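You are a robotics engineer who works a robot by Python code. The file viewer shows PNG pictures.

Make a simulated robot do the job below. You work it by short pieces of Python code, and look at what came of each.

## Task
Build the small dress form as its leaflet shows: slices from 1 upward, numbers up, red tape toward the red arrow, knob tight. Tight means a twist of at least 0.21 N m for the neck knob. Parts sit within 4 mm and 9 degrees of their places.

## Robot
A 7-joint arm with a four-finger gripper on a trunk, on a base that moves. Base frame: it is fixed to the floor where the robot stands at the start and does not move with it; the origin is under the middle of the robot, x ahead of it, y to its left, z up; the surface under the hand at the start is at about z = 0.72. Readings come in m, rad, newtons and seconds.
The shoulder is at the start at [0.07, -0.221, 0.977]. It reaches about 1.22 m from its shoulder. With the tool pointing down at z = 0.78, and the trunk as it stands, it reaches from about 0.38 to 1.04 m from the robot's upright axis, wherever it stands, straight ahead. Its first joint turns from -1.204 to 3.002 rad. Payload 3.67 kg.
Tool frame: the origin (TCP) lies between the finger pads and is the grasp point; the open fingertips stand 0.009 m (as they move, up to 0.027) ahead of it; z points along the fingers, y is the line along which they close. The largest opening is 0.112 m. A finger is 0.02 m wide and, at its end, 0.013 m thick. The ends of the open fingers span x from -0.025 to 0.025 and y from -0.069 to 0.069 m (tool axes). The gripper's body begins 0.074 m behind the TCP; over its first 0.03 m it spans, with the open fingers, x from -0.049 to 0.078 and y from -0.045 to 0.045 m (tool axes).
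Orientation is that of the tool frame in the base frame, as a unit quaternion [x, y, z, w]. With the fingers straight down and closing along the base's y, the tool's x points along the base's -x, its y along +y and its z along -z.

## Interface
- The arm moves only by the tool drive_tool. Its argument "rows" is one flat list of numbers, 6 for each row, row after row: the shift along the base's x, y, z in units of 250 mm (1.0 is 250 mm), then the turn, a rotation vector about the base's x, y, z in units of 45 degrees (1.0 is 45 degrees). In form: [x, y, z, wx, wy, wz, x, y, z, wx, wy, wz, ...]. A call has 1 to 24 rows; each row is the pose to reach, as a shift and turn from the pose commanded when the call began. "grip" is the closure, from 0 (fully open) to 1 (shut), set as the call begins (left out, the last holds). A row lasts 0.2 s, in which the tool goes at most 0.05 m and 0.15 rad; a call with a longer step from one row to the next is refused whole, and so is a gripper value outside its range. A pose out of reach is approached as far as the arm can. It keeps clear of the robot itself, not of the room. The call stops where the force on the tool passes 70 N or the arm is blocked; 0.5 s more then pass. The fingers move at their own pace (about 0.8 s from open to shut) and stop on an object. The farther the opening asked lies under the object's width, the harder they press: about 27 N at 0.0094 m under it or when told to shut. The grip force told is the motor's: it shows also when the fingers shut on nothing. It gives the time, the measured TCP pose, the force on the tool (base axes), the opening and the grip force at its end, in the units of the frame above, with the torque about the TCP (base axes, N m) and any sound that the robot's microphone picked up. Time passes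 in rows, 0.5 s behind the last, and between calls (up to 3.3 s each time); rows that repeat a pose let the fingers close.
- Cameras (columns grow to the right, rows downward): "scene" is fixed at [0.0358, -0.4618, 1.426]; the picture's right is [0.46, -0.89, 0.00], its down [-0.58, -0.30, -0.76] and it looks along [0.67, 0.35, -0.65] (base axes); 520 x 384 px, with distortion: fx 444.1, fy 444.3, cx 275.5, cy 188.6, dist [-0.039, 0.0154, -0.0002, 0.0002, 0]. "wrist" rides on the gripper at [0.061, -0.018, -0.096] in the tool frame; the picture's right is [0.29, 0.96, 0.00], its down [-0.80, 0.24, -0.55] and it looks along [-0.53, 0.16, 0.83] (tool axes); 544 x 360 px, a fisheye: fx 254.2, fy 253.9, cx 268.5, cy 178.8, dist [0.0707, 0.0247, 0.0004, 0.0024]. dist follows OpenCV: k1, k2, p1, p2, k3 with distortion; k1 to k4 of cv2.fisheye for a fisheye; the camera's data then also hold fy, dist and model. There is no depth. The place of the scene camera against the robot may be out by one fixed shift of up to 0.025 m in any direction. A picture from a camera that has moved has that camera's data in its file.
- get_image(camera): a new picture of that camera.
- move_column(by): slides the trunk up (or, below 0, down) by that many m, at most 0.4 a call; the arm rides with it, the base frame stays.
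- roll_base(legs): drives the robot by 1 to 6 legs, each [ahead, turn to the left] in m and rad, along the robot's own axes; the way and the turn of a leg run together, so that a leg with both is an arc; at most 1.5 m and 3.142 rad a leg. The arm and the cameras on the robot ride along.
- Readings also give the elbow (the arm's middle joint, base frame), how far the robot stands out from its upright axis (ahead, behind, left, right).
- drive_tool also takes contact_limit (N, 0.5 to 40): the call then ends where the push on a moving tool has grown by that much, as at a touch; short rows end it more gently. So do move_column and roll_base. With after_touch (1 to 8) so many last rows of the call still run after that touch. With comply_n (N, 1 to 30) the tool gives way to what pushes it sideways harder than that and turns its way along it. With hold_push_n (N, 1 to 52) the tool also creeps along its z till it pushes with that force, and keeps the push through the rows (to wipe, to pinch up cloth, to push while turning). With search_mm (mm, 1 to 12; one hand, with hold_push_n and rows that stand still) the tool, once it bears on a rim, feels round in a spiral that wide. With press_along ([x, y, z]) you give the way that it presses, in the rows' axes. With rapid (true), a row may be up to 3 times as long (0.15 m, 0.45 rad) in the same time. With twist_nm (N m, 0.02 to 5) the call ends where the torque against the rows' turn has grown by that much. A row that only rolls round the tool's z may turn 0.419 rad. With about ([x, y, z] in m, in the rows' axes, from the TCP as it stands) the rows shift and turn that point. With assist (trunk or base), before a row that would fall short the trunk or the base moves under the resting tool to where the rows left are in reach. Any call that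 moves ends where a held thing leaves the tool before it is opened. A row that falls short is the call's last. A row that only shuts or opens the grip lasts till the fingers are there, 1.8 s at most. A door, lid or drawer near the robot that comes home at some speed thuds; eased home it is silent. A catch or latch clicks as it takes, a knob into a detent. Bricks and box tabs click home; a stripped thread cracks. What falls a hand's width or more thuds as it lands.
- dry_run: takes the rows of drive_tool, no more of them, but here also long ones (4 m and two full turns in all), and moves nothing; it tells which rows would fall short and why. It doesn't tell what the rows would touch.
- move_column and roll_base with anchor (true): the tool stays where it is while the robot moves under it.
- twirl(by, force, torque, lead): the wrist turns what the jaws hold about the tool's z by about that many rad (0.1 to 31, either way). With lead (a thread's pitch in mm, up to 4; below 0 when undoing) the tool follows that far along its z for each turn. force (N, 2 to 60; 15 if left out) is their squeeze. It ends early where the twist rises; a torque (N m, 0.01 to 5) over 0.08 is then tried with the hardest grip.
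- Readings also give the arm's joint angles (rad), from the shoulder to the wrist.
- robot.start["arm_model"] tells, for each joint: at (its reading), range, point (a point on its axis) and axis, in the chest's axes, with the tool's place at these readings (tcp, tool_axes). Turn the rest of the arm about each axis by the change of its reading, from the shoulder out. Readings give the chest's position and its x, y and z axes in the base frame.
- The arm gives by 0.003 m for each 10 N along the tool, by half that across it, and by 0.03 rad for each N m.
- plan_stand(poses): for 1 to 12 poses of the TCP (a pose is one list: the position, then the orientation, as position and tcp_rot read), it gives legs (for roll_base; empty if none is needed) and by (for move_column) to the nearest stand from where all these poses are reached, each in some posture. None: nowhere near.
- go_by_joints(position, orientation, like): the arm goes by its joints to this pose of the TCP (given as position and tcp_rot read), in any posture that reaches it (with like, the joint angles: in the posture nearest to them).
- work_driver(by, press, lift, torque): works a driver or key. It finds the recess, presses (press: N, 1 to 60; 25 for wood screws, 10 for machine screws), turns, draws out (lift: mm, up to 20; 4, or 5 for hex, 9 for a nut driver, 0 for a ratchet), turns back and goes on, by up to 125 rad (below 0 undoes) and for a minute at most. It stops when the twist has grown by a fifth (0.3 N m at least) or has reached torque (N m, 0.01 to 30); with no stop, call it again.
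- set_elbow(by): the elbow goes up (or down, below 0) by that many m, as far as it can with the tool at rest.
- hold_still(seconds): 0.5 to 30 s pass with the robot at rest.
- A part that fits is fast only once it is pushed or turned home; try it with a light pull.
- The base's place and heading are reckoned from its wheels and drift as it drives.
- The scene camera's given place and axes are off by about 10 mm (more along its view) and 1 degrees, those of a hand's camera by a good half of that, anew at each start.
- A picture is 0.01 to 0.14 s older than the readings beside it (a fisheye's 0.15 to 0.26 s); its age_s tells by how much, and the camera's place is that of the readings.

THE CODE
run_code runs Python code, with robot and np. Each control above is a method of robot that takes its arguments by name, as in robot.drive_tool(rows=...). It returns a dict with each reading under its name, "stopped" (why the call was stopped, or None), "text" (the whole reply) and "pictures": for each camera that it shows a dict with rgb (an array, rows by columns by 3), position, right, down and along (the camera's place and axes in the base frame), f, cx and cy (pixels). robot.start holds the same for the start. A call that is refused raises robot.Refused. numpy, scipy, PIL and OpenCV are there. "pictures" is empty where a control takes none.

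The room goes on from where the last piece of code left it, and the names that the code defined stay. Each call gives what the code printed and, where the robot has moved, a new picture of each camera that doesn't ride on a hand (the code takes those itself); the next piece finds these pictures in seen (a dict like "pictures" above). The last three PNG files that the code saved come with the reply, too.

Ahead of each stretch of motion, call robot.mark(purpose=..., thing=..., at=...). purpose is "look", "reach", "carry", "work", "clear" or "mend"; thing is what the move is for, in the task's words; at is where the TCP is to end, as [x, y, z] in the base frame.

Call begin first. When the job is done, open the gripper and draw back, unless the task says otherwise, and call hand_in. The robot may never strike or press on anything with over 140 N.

Request:
begin()

```text
The code runs in /workdir/runs/start0.
time_s: 0.0
position: [0.5277, 0.0989, 1.0368]
tcp_rot: [0.0, 1.0, 0.0, 0.0]
force: [-0.7, 0.3, 0.0]
torque: [0.01, 0.01, 0.0]
width: 0.1119
gripper_force: 0.1
joint angles: [2.932, -0.031, 0.668, 1.941, -0.124, -1.019, 0.726]
elbow: [0.2048, -0.181, 1.479]
trunk travel left (down, up): [-0.425, 0.415]
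robot x, y, heading: [0.0001, 0.0018, -0.002]
stands out: [0.597, 0.28, 0.3, 0.3]
chest position: [-0.0004, -0.0006, 0.9769]
chest axes: [[1.0, 0.0, -0.0001], [0.0, 1.0, 0.0001], [0.0001, -0.0001, 1.0]]
at 0 s; pictures: scene
```

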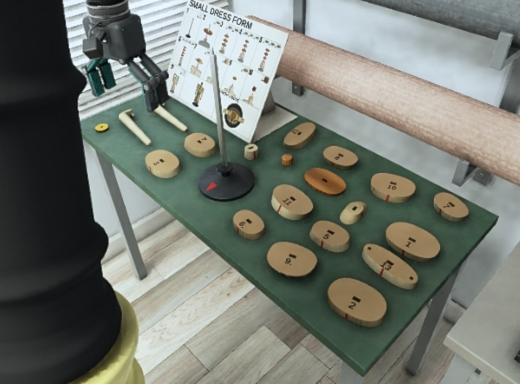

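```python
import cv2, os
from PIL import Image
print(robot.start.keys())
print(robot.start['arm_model'])
s=robot.get_image(camera='scene'); print(s.keys()); 
p=s['pictures']['scene']; print({k:v for k,v in p.items() if k!='rgb'})
Image.fromarray(p['rgb']).resize((1560,1152),Image.LANCZOS).save('s0.png')
w=robot.get_image(camera='wrist'); p=w['pictures']['wrist']; print({k:v for k,v in p.items() if k!='rgb'})
Image.fromarray(p['rgb']).resize((1632,1080),Image.LANCZOS).save('w0.png')
print(w['text'])
```

```text
dict_keys(['stopped', 'text', 'time_s', 'position', 'tcp_rot', 'force', 'torque', 'width', 'gripper_force', 'joint angles', 'elbow', 'trunk travel left (down, up)', 'robot x, y, heading', 'stands out', 'chest position', 'chest axes', 'pictures', 'arm_model'])
{'at': [2.9325, -0.03124, 0.66881, 1.94081, -0.12322, -1.02014, 0.72658], 'range': [[-1.15192, 2.96706], [-0.40143, 2.56563], [-2.56563, 2.56563], [0.03491, 2.51327], [-2.86234, 2.86234], [-2.00713, 2.00713], [-3.00197, 3.00197]], 'point': [[0.0699, -0.136, 0.0001], [0.0699, -0.2213, 0.0001], [0.1022, -0.2164, 0.1527], [0.2056, -0.1823, 0.5019], [0.3206, -0.0861, 0.4525], [0.5285, 0.0988, 0.2817], [0.5285, 0.0988, 0.2267]], 'axis': [[0.0, -1.0, 0.0001], [0.9782, 0.0, -0.2075], [0.2074, 0.0314, 0.9778], [-0.6116, 0.7842, 0.1045], [0.6368, 0.5664, -0.5231], [0.6646, -0.7472, 0.0002], [0.0003, 0.0, -1.0]], 'slides': [False, False, False, False, False, False, False], 'tcp': [0.5285, 0.0988, 0.0602], 'tool_axes': [[-1.0, -0.0004, -0.0003], [-0.0004, 1.0, 0.0], [0.0003, 0.0, -1.0]]}
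dict_keys(['stopped', 'text', 'taken', 'pictures'])
{'position': array([ 0.0358, -0.4618,  1.426 ]), 'right': array([ 0.4625, -0.8866,  0.    ]), 'down': array([-0.5799, -0.3025, -0.7565]), 'along': array([ 0.6707,  0.3499, -0.654 ]), 'f': 444.1, 'cx': 275.5, 'cy': 188.6, 'fy': 444.3, 'dist': array([-0.039 ,  0.0154, -0.0002,  0.0002,  0.    ]), 'model': 'radial', 'age_s': 0.094}
{'position': array([0.4674, 0.0787, 1.1336]), 'right': array([-2.880e-01,  9.576e-01,  9.000e-04]), 'down': array([0.7975, 0.2394, 0.5539]), 'along': array([ 0.5302,  0.1603, -0.8325]), 'f': 254.2, 'cx': 268.5, 'cy': 178.8, 'fy': 253.9, 'dist': array([0.0707, 0.0247, 0.0004, 0.0024]), 'model': 'fisheye', 'age_s': 0.184}
taken
at 0 s; pictures: s0.png, w0.png
```

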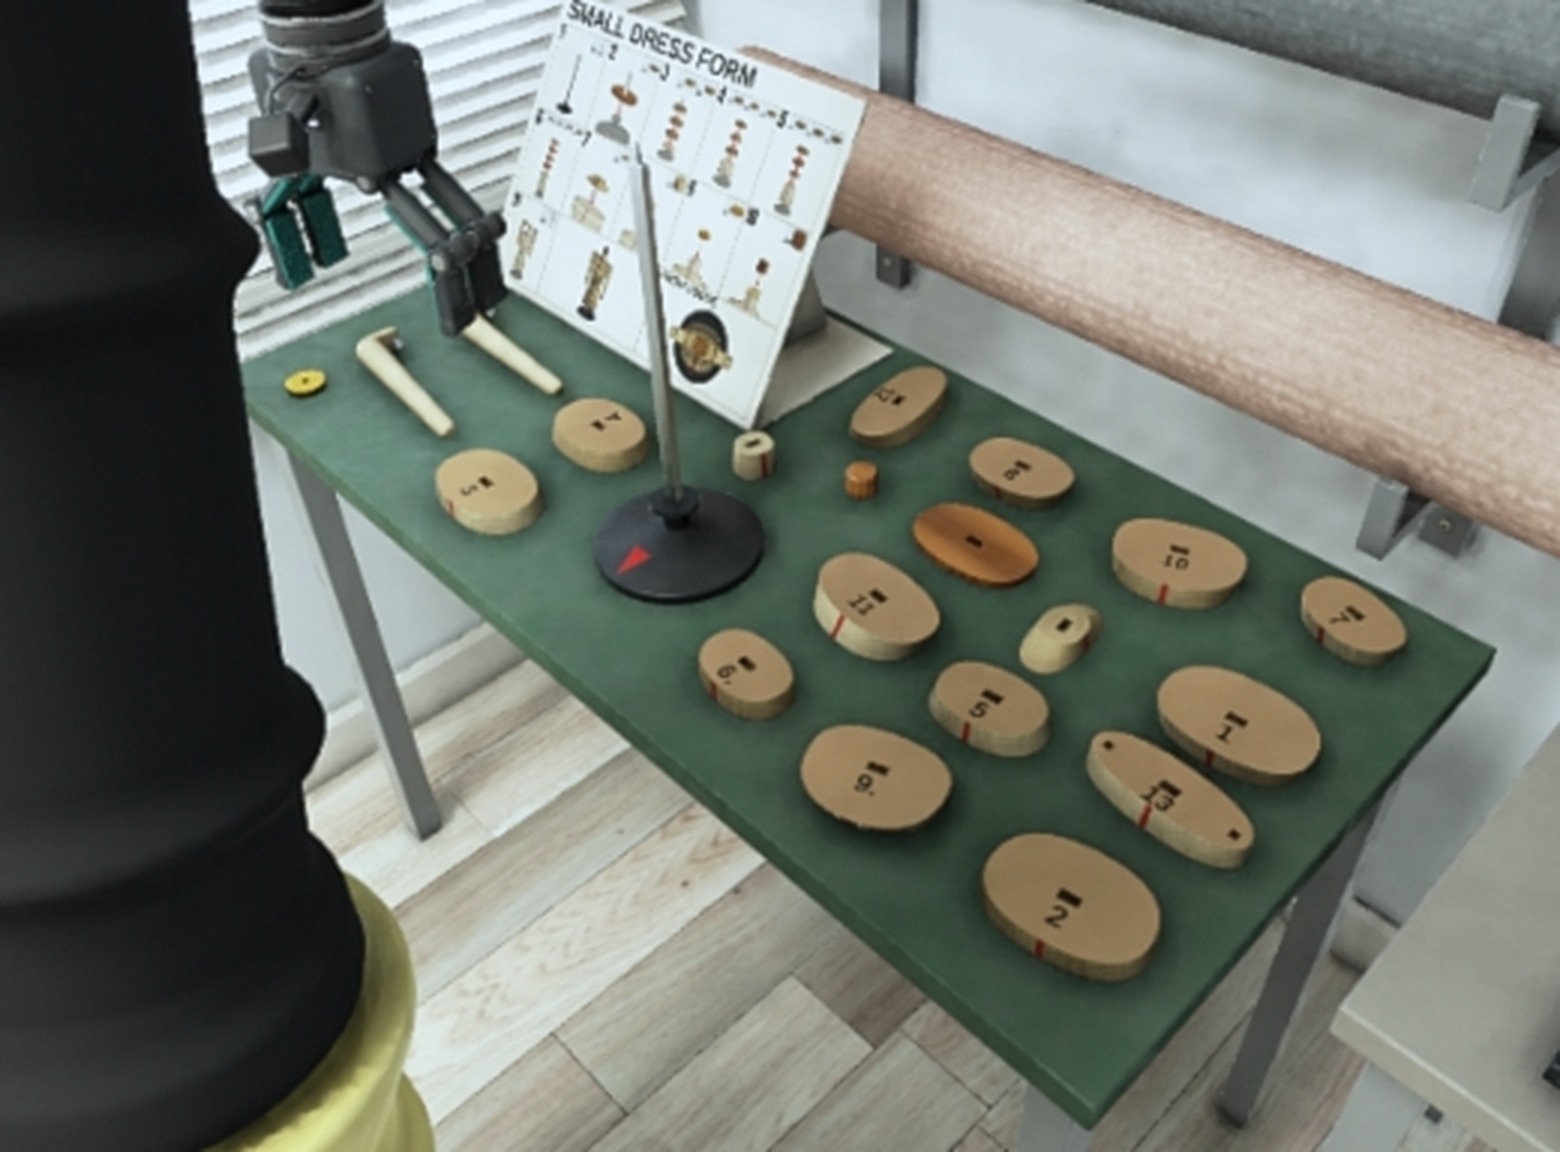

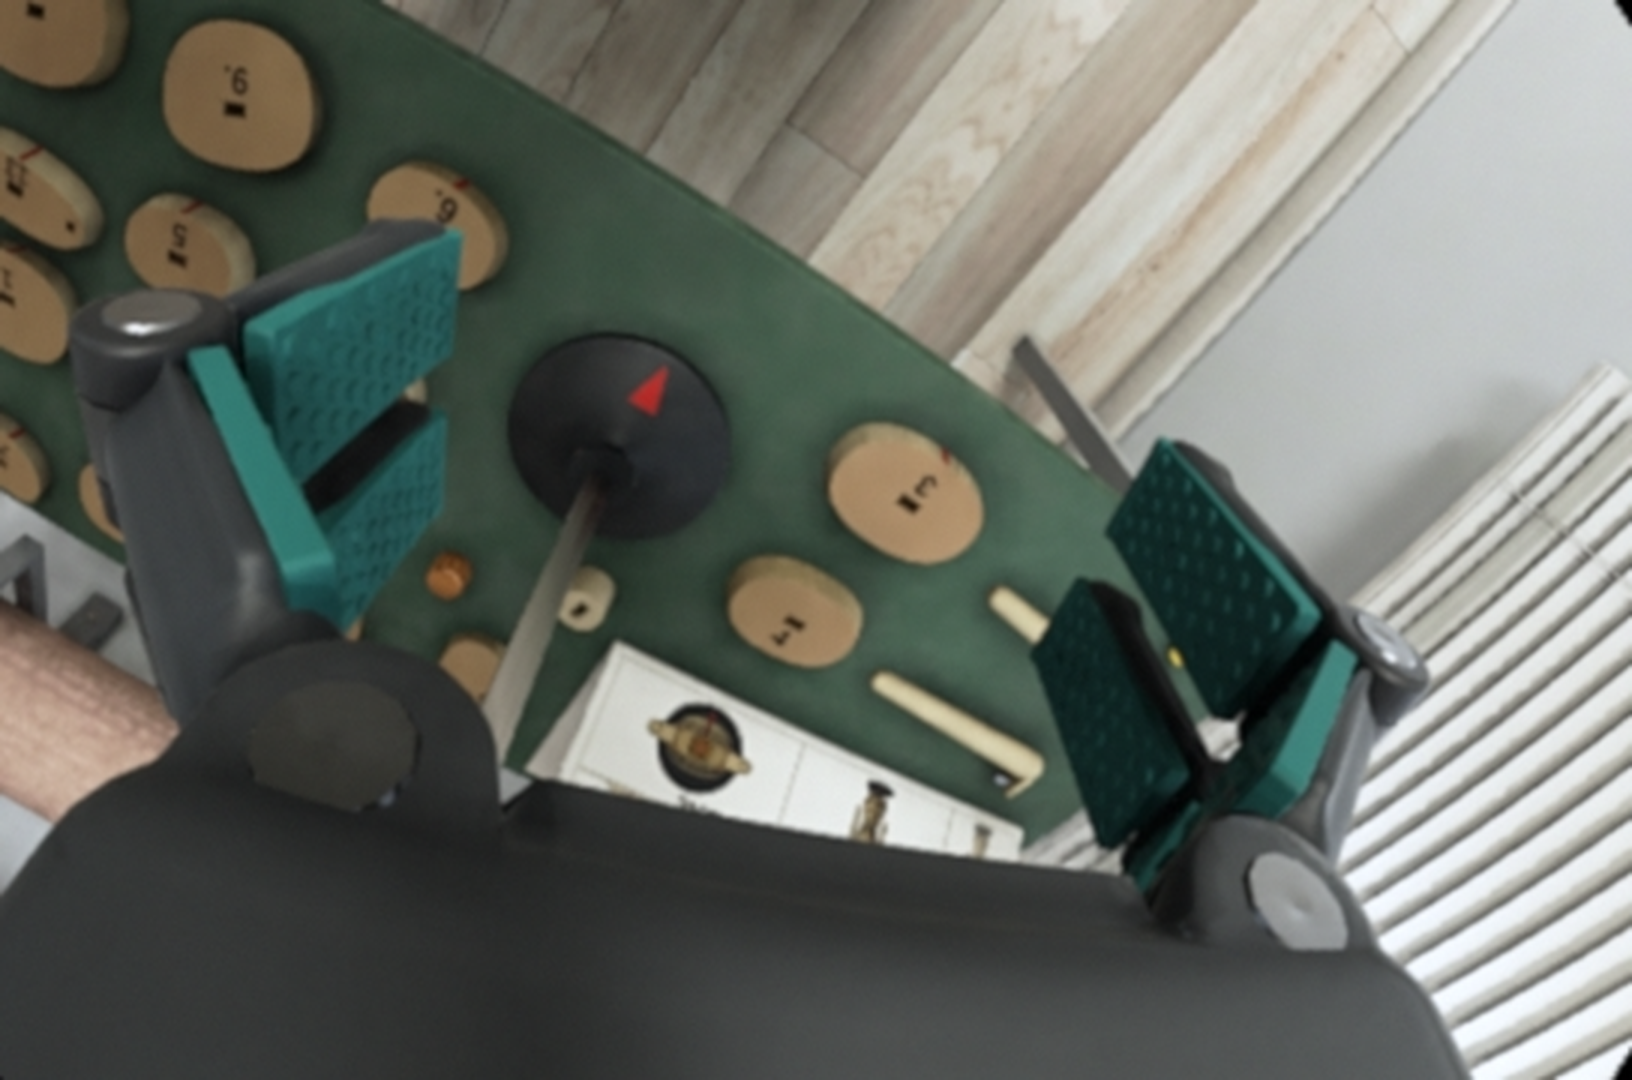

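```python
def grab(cam,n=1):
    ps=[robot.get_image(camera=cam)['pictures'][cam] for i in range(n)]
    p=dict(ps[-1]); p['rgb']=np.mean([q['rgb'].astype(np.float32) for q in ps],0)
    return p
S0=grab('scene',12); W0=grab('wrist',6)
def u8(a): return np.clip(a,0,255).astype(np.uint8)
def crop(p,x0,y0,x1,y1,k,name=None):
    im=cv2.resize(p['rgb'][y0:y1,x0:x1].astype(np.float32),None,fx=k,fy=k,interpolation=cv2.INTER_CUBIC)
    if name: Image.fromarray(u8(im)).save(name)
    return im
src=np.float32([[189.5,-4],[289.5,33],[250.5,142],[163,92]])
dst=np.float32([[50,50],[1350,50],[1350,1250],[50,1250]])
H=cv2.getPerspectiveTransform(src,dst)
im=cv2.warpPerspective(S0['rgb'],H,(1400,1300),flags=cv2.INTER_LANCZOS4)
bl=cv2.GaussianBlur(im,(0,0),10)
Image.fromarray(u8(im+1.0*(im-bl))).save('leaf.png')
crop(S0,70,80,290,240,7,'a.png');crop(S0,220,110,500,340,5,'b.png');
```

```text
at 0 s; pictures: leaf.png, a.png, b.png
```

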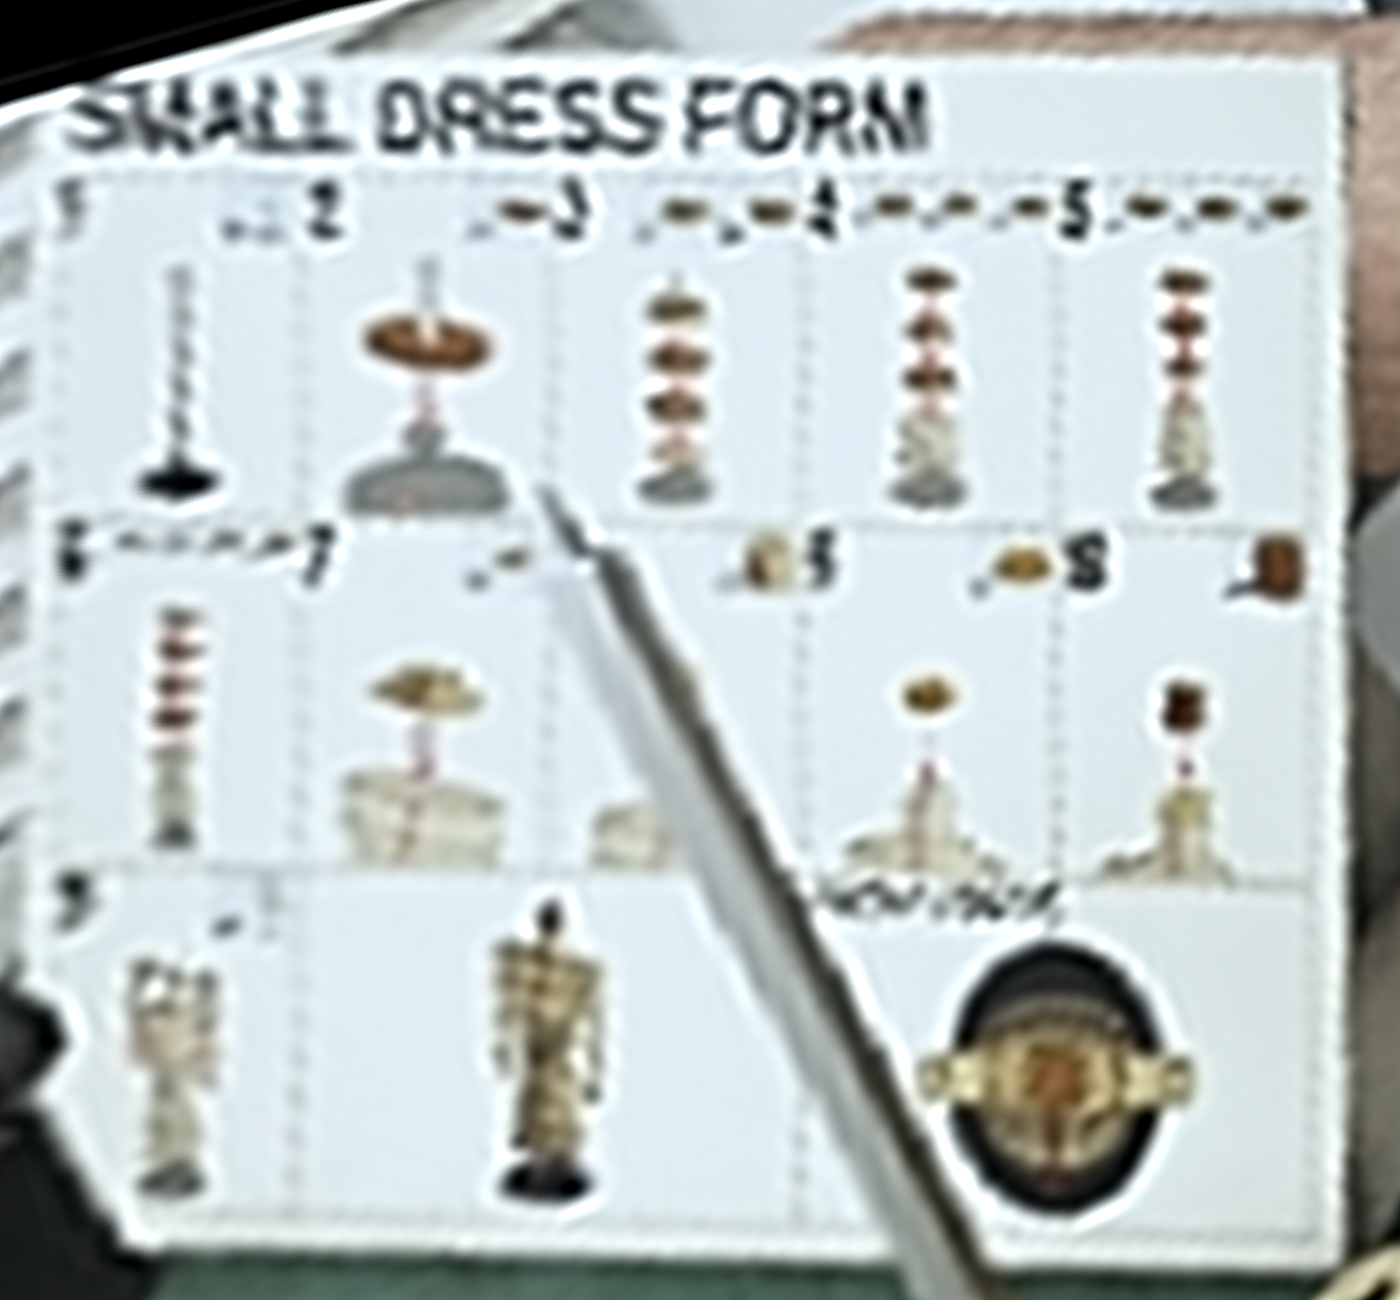

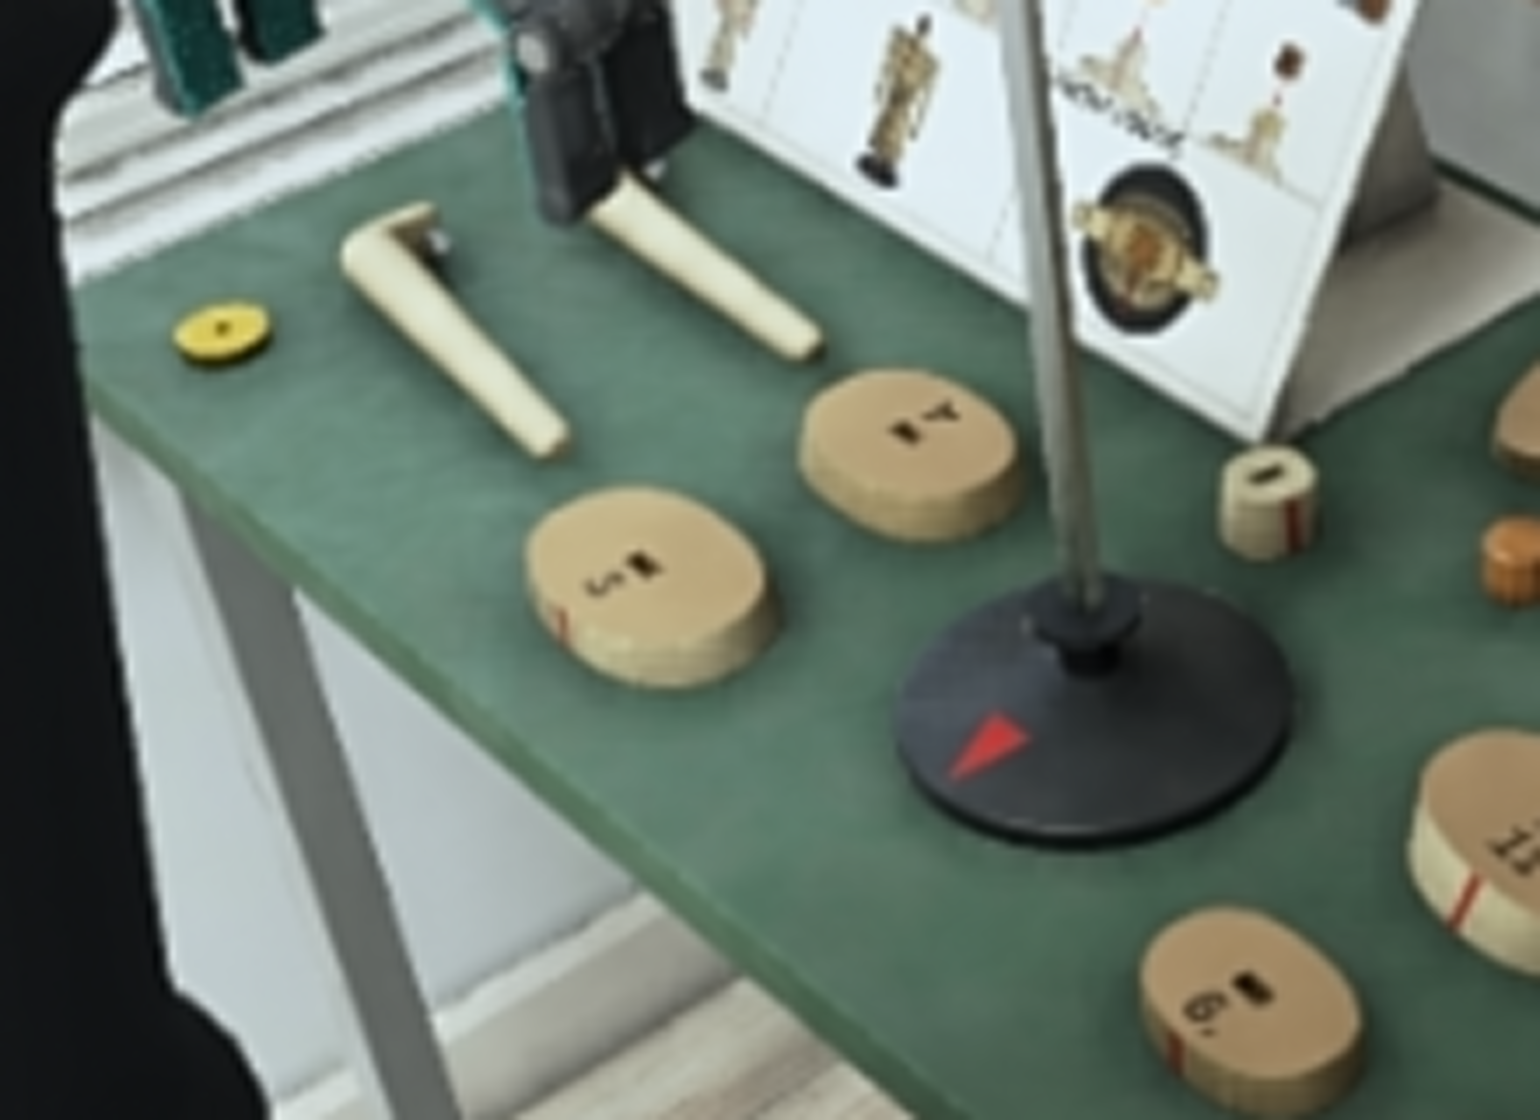

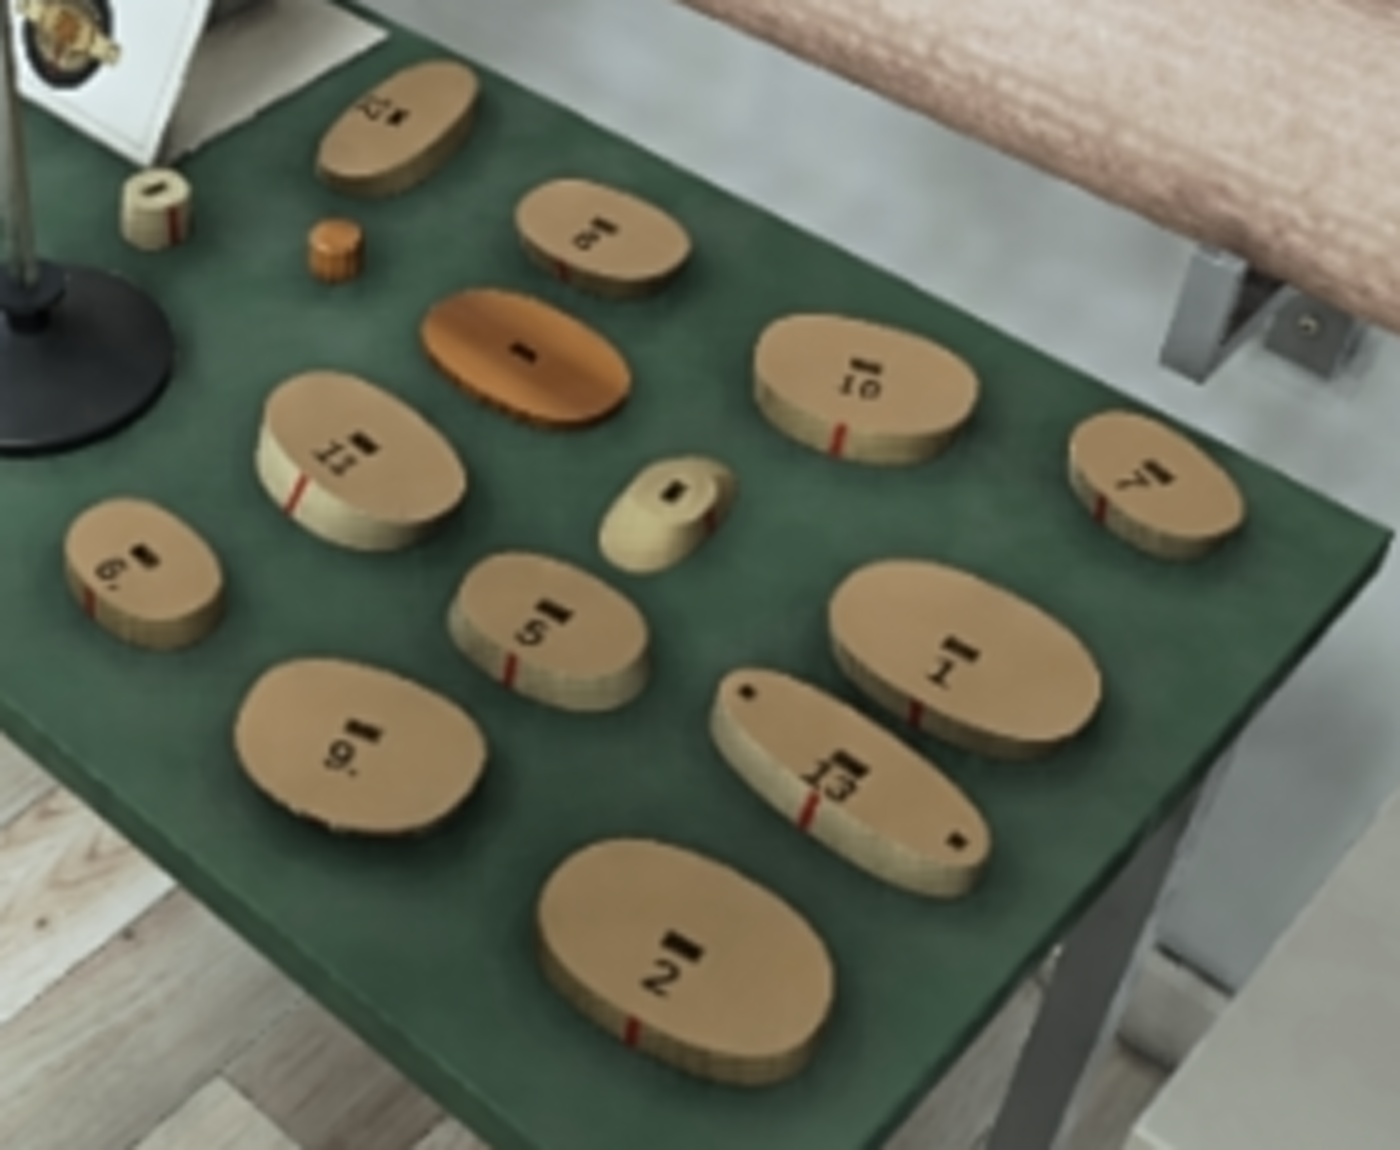

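```python
from scipy.spatial.transform import Rotation as Rot
from scipy.optimize import least_squares
def KR(p):
    K=np.array([[p['f'],0,p['cx']],[0,p['fy'],p['cy']],[0,0,1.]])
    R=np.array([p['right'],p['down'],p['along']],float).T
    U,_,Vt=np.linalg.svd(R); return K,U@Vt
def rays(p,uv):
    K,R=KR(p); uv=np.array(uv,float).reshape(-1,1,2)
    if p['model']=='fisheye': n=cv2.fisheye.undistortPoints(uv,K,np.array(p['dist'],float).reshape(4,1))
    else: n=cv2.undistortPoints(uv,K,np.array(p['dist'],float))
    n=n.reshape(-1,2); d=np.c_[n,np.ones(len(n))]@R.T
    return d/np.linalg.norm(d,axis=1,keepdims=True)
def onz(p,uv,z):
    d=rays(p,uv); c=np.array(p['position']); t=(z-c[2])/d[:,2]; return c+d*t[:,None]
def proj(p,X):
    K,R=KR(p); X=np.array(X,float).reshape(-1,3); q=(X-np.array(p['position']))@R
    if p['model']=='fisheye':
        r=np.hypot(q[:,0],q[:,1]); th=np.arctan2(r,q[:,2]); k=p['dist']
        td=th*(1+k[0]*th**2+k[1]*th**4+k[2]*th**6+k[3]*th**8); s=td/np.maximum(r,1e-12)
        return np.c_[K[0,0]*q[:,0]*s+K[0,2],K[1,1]*q[:,1]*s+K[1,2]]
    x=q[:,0]/q[:,2]; y=q[:,1]/q[:,2]; r2=x*x+y*y; k1,k2,p1,p2,k3=p['dist']
    f=1+k1*r2+k2*r2**2+k3*r2**3
    return np.c_[K[0,0]*(x*f+2*p1*x*y+p2*(r2+2*x*x))+K[0,2],K[1,1]*(y*f+p1*(r2+2*y*y)+2*p2*x*y)+K[1,2]]
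def tri(obs):
    A=np.zeros((3,3)); b=np.zeros(3)
    for p,uv in obs:
        d=rays(p,uv)[0]; M=np.eye(3)-np.outer(d,d); A+=M; b+=M@np.array(p['position'])
    X=np.linalg.solve(A,b); return X,[np.round(proj(p,X)[0]-uv,2) for p,uv in obs]
def ortho(p,z,x0,x1,y0,y1,res=0.0005,name=None,grid=0.05):
    xs=np.arange(x1,x0,-res); ys=np.arange(y1,y0,-res)
    XX,YY=np.meshgrid(xs,ys,indexing='ij'); uv=proj(p,np.c_[XX.ravel(),YY.ravel(),np.full(XX.size,z)]).astype(np.float32)
    im=u8(cv2.remap(p['rgb'].astype(np.float32),uv[:,0].reshape(XX.shape),uv[:,1].reshape(XX.shape),cv2.INTER_CUBIC)).copy()
    if grid:
        for x in np.arange(np.ceil(x0/grid)*grid,x1,grid):
            r=int(round((x1-x)/res)); cv2.line(im,(0,r),(im.shape[1],r),(0,255,255),1); cv2.putText(im,'%.3f'%x,(2,r-3),0,0.5,(255,255,0),1)
        for y in np.arange(np.ceil(y0/grid)*grid,y1,grid):
            c=int(round((y1-y)/res)); cv2.line(im,(c,0),(c,im.shape[0]),(0,255,255),1); cv2.putText(im,'%.3f'%y,(c+2,14),0,0.5,(255,255,0),1)
    if name: Image.fromarray(im).save(name)
    return im
np.set_printoptions(precision=4,suppress=True,linewidth=150)
ortho(S0,0.745,0.35,1.0,-0.6,0.55,0.0007,'a.png'); ortho(W0,0.745,0.35,1.0,-0.6,0.55,0.0007,'b.png')
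f=lambda u,v:((u-1)/3,(v-1)/3)
for n,a,b in [('3',(486,483),(910,501)),('4',(598,425),(794,623)),('9',(877,768),(235,109)),('5',(992,697),(178,259)),('neck',(753,443),(580,609)),('arrow',(616,574),(668,366)),('2',(1068,898),(36,10))]:
    print(n,tri([(S0,f(*a)),(W0,f(*b))]))
```

```text
3 (array([0.6723, 0.196 , 0.7605]), [array([-3.24,  1.73]), array([-3.91,  3.35])])
4 (array([0.7834, 0.1602, 0.7579]), [array([-2.39,  2.65]), array([-2.66,  3.95])])
9 (array([ 0.5501, -0.2202,  0.7501]), [array([-4.45,  4.2 ]), array([-4.8 ,  5.82])])
5 (array([ 0.6433, -0.264 ,  0.7493]), [array([-3.83,  4.78]), array([-4.14,  5.82])])
neck (array([0.8149, 0.0229, 0.7606]), [array([-2.47,  3.83]), array([-2.76,  5.17])])
arrow (array([0.6376, 0.0447, 0.7472]), [array([-3.37,  2.5 ]), array([-4.  ,  4.32])])
2 (array([ 0.5108, -0.3661,  0.7491]), [array([-5.08,  5.28]), array([-4.95,  6.07])])
at 0 s; pictures: a.png, b.png
```

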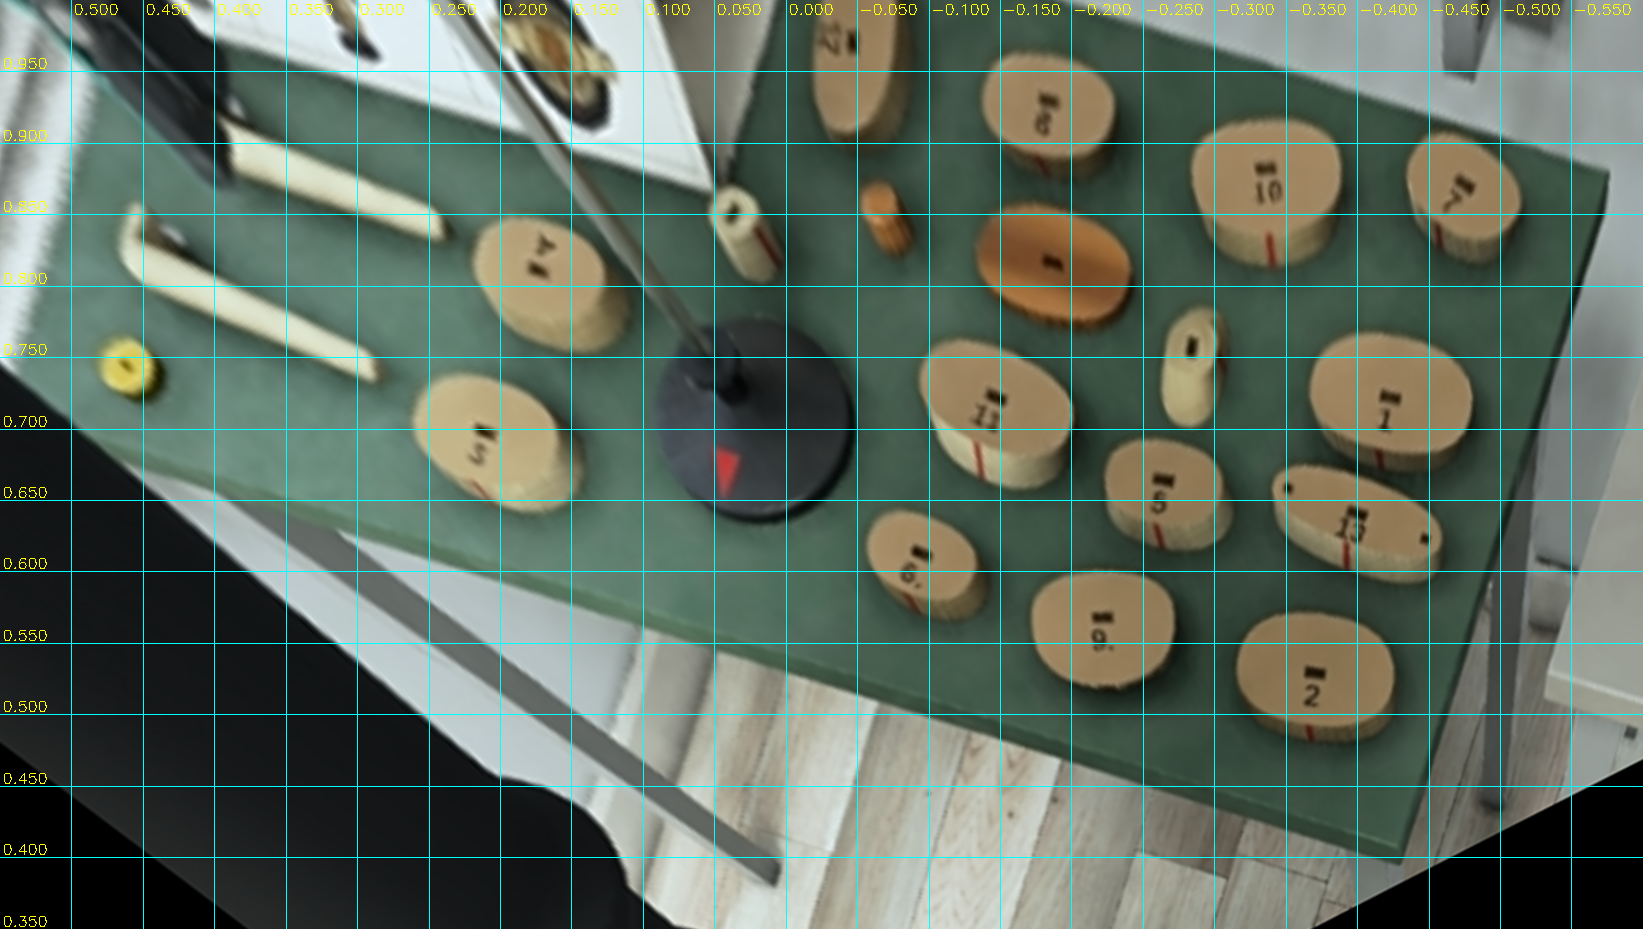

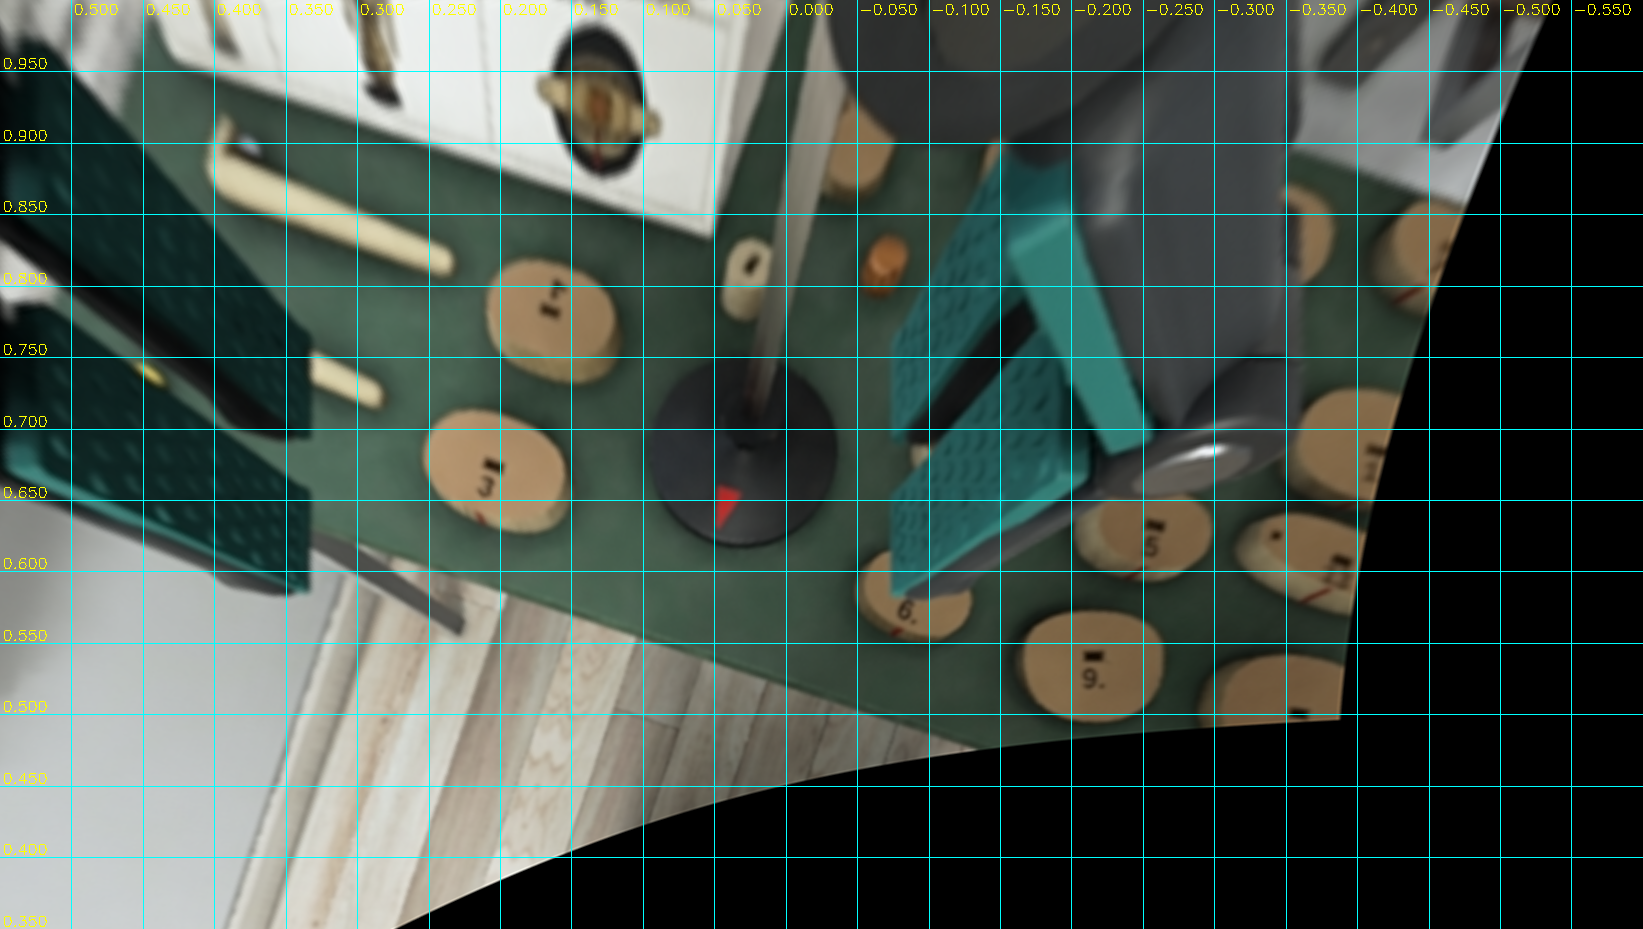

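```python
f=lambda u,v:((u-1)/3,(v-1)/3)
pairs=[('3',(486,483),(910,501)),('4',(598,425),(794,623)),('9',(877,768),(235,109)),('5',(992,697),(178,259)),('neck',(753,443),(580,609)),('arrow',(616,574),(668,366)),('2',(1068,898),(36,10)),('13h',(1107,745),(70,227)),('leafc',(751,428),(619,641)),('13',(1170,789),(16,178))]
def adj(p,x):
    q=dict(p); K,R=KR(p); R=Rot.from_rotvec(x[3:6]).as_matrix()@R
    q['position']=np.array(p['position'])+x[:3]; q['right'],q['down'],q['along']=R.T; return q
def res(x):
    s=adj(S0,x); r=[]
    for n,a,b in pairs:
        d1=rays(s,f(*a))[0]; d2=rays(W0,f(*b))[0]; nn=np.cross(d1,d2); nn/=np.linalg.norm(nn)
        r.append(nn@(s['position']-W0['position'])/0.001)
        if n in('3','4','9','5','2','13'): r.append((tri([(s,f(*a)),(W0,f(*b))])[0][2]-0.746)/0.004)
    return np.r_[r,x[:3]/0.015,x[3:]/0.015]
o=least_squares(res,np.zeros(6)); print(o.x); S1=adj(S0,o.x)
for n,a,b in pairs: print(n,tri([(S1,f(*a)),(W0,f(*b))]))
pb=tri([(S1,f(674,503)),(W0,f(600,470))]); print('polebase',pb)
for z in np.arange(1.0,1.2,0.02): print(round(z,2),proj(S1,[pb[0][0],pb[0][1],z]))
im=crop(S0,70,0,230,130,10)
Image.fromarray(u8(255*(np.clip(im,0,255)/255)**0.6)).save('a.png')
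ortho(S1,0.746,0.35,1.05,-0.6,0.55,0.0007,'b.png');
```

```text
[ 0.0036  0.0077 -0.0145  0.0187  0.0234 -0.0097]
3 (array([0.672 , 0.2043, 0.7465]), [array([-0.26,  0.16]), array([-0.31,  0.28])])
4 (array([0.7792, 0.1647, 0.7482]), [array([ 0.18, -0.23]), array([ 0.21, -0.33])])
9 (array([ 0.5405, -0.2142,  0.7457]), [array([ 0.02, -0.02]), array([ 0.02, -0.02])])
5 (array([ 0.6322, -0.2574,  0.7442]), [array([ 0.2 , -0.27]), array([ 0.22, -0.32])])
neck (array([0.8056, 0.0259, 0.7537]), [array([ 0.07, -0.12]), array([ 0.08, -0.16])])
arrow (array([0.6316, 0.049 , 0.739 ]), [array([ 0.09, -0.07]), array([ 0.11, -0.12])])
2 (array([ 0.5003, -0.3575,  0.7454]), [array([ 0.05, -0.06]), array([ 0.05, -0.07])])
13h (array([ 0.6243, -0.3412,  0.7456]), [array([ 0.38, -0.55]), array([ 0.4 , -0.59])])
leafc (array([0.8471, 0.0536, 0.7324]), [array([-0.16,  0.29]), array([-0.18,  0.37])])
13 (array([ 0.6023, -0.3877,  0.7455]), [array([-0.62,  0.87]), array([-0.63,  0.89])])
polebase (array([0.6863, 0.0272, 0.7752]), [array([-0.15,  0.18]), array([-0.19,  0.27])])
1.0 [[212.4063  78.3501]]
1.02 [[211.1751  68.9594]]
1.04 [[209.9084  59.2857]]
1.06 [[208.6046  49.3168]]
1.08 [[207.2622  39.0398]]
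1.1 [[205.8795  28.4411]]
1.12 [[204.4546  17.5059]]
1.14 [[202.9856   6.2188]]
1.16 [[201.4703  -5.4369]]
1.18 [[199.9064 -17.4789]]
at 0 s; pictures: a.png, b.png
```

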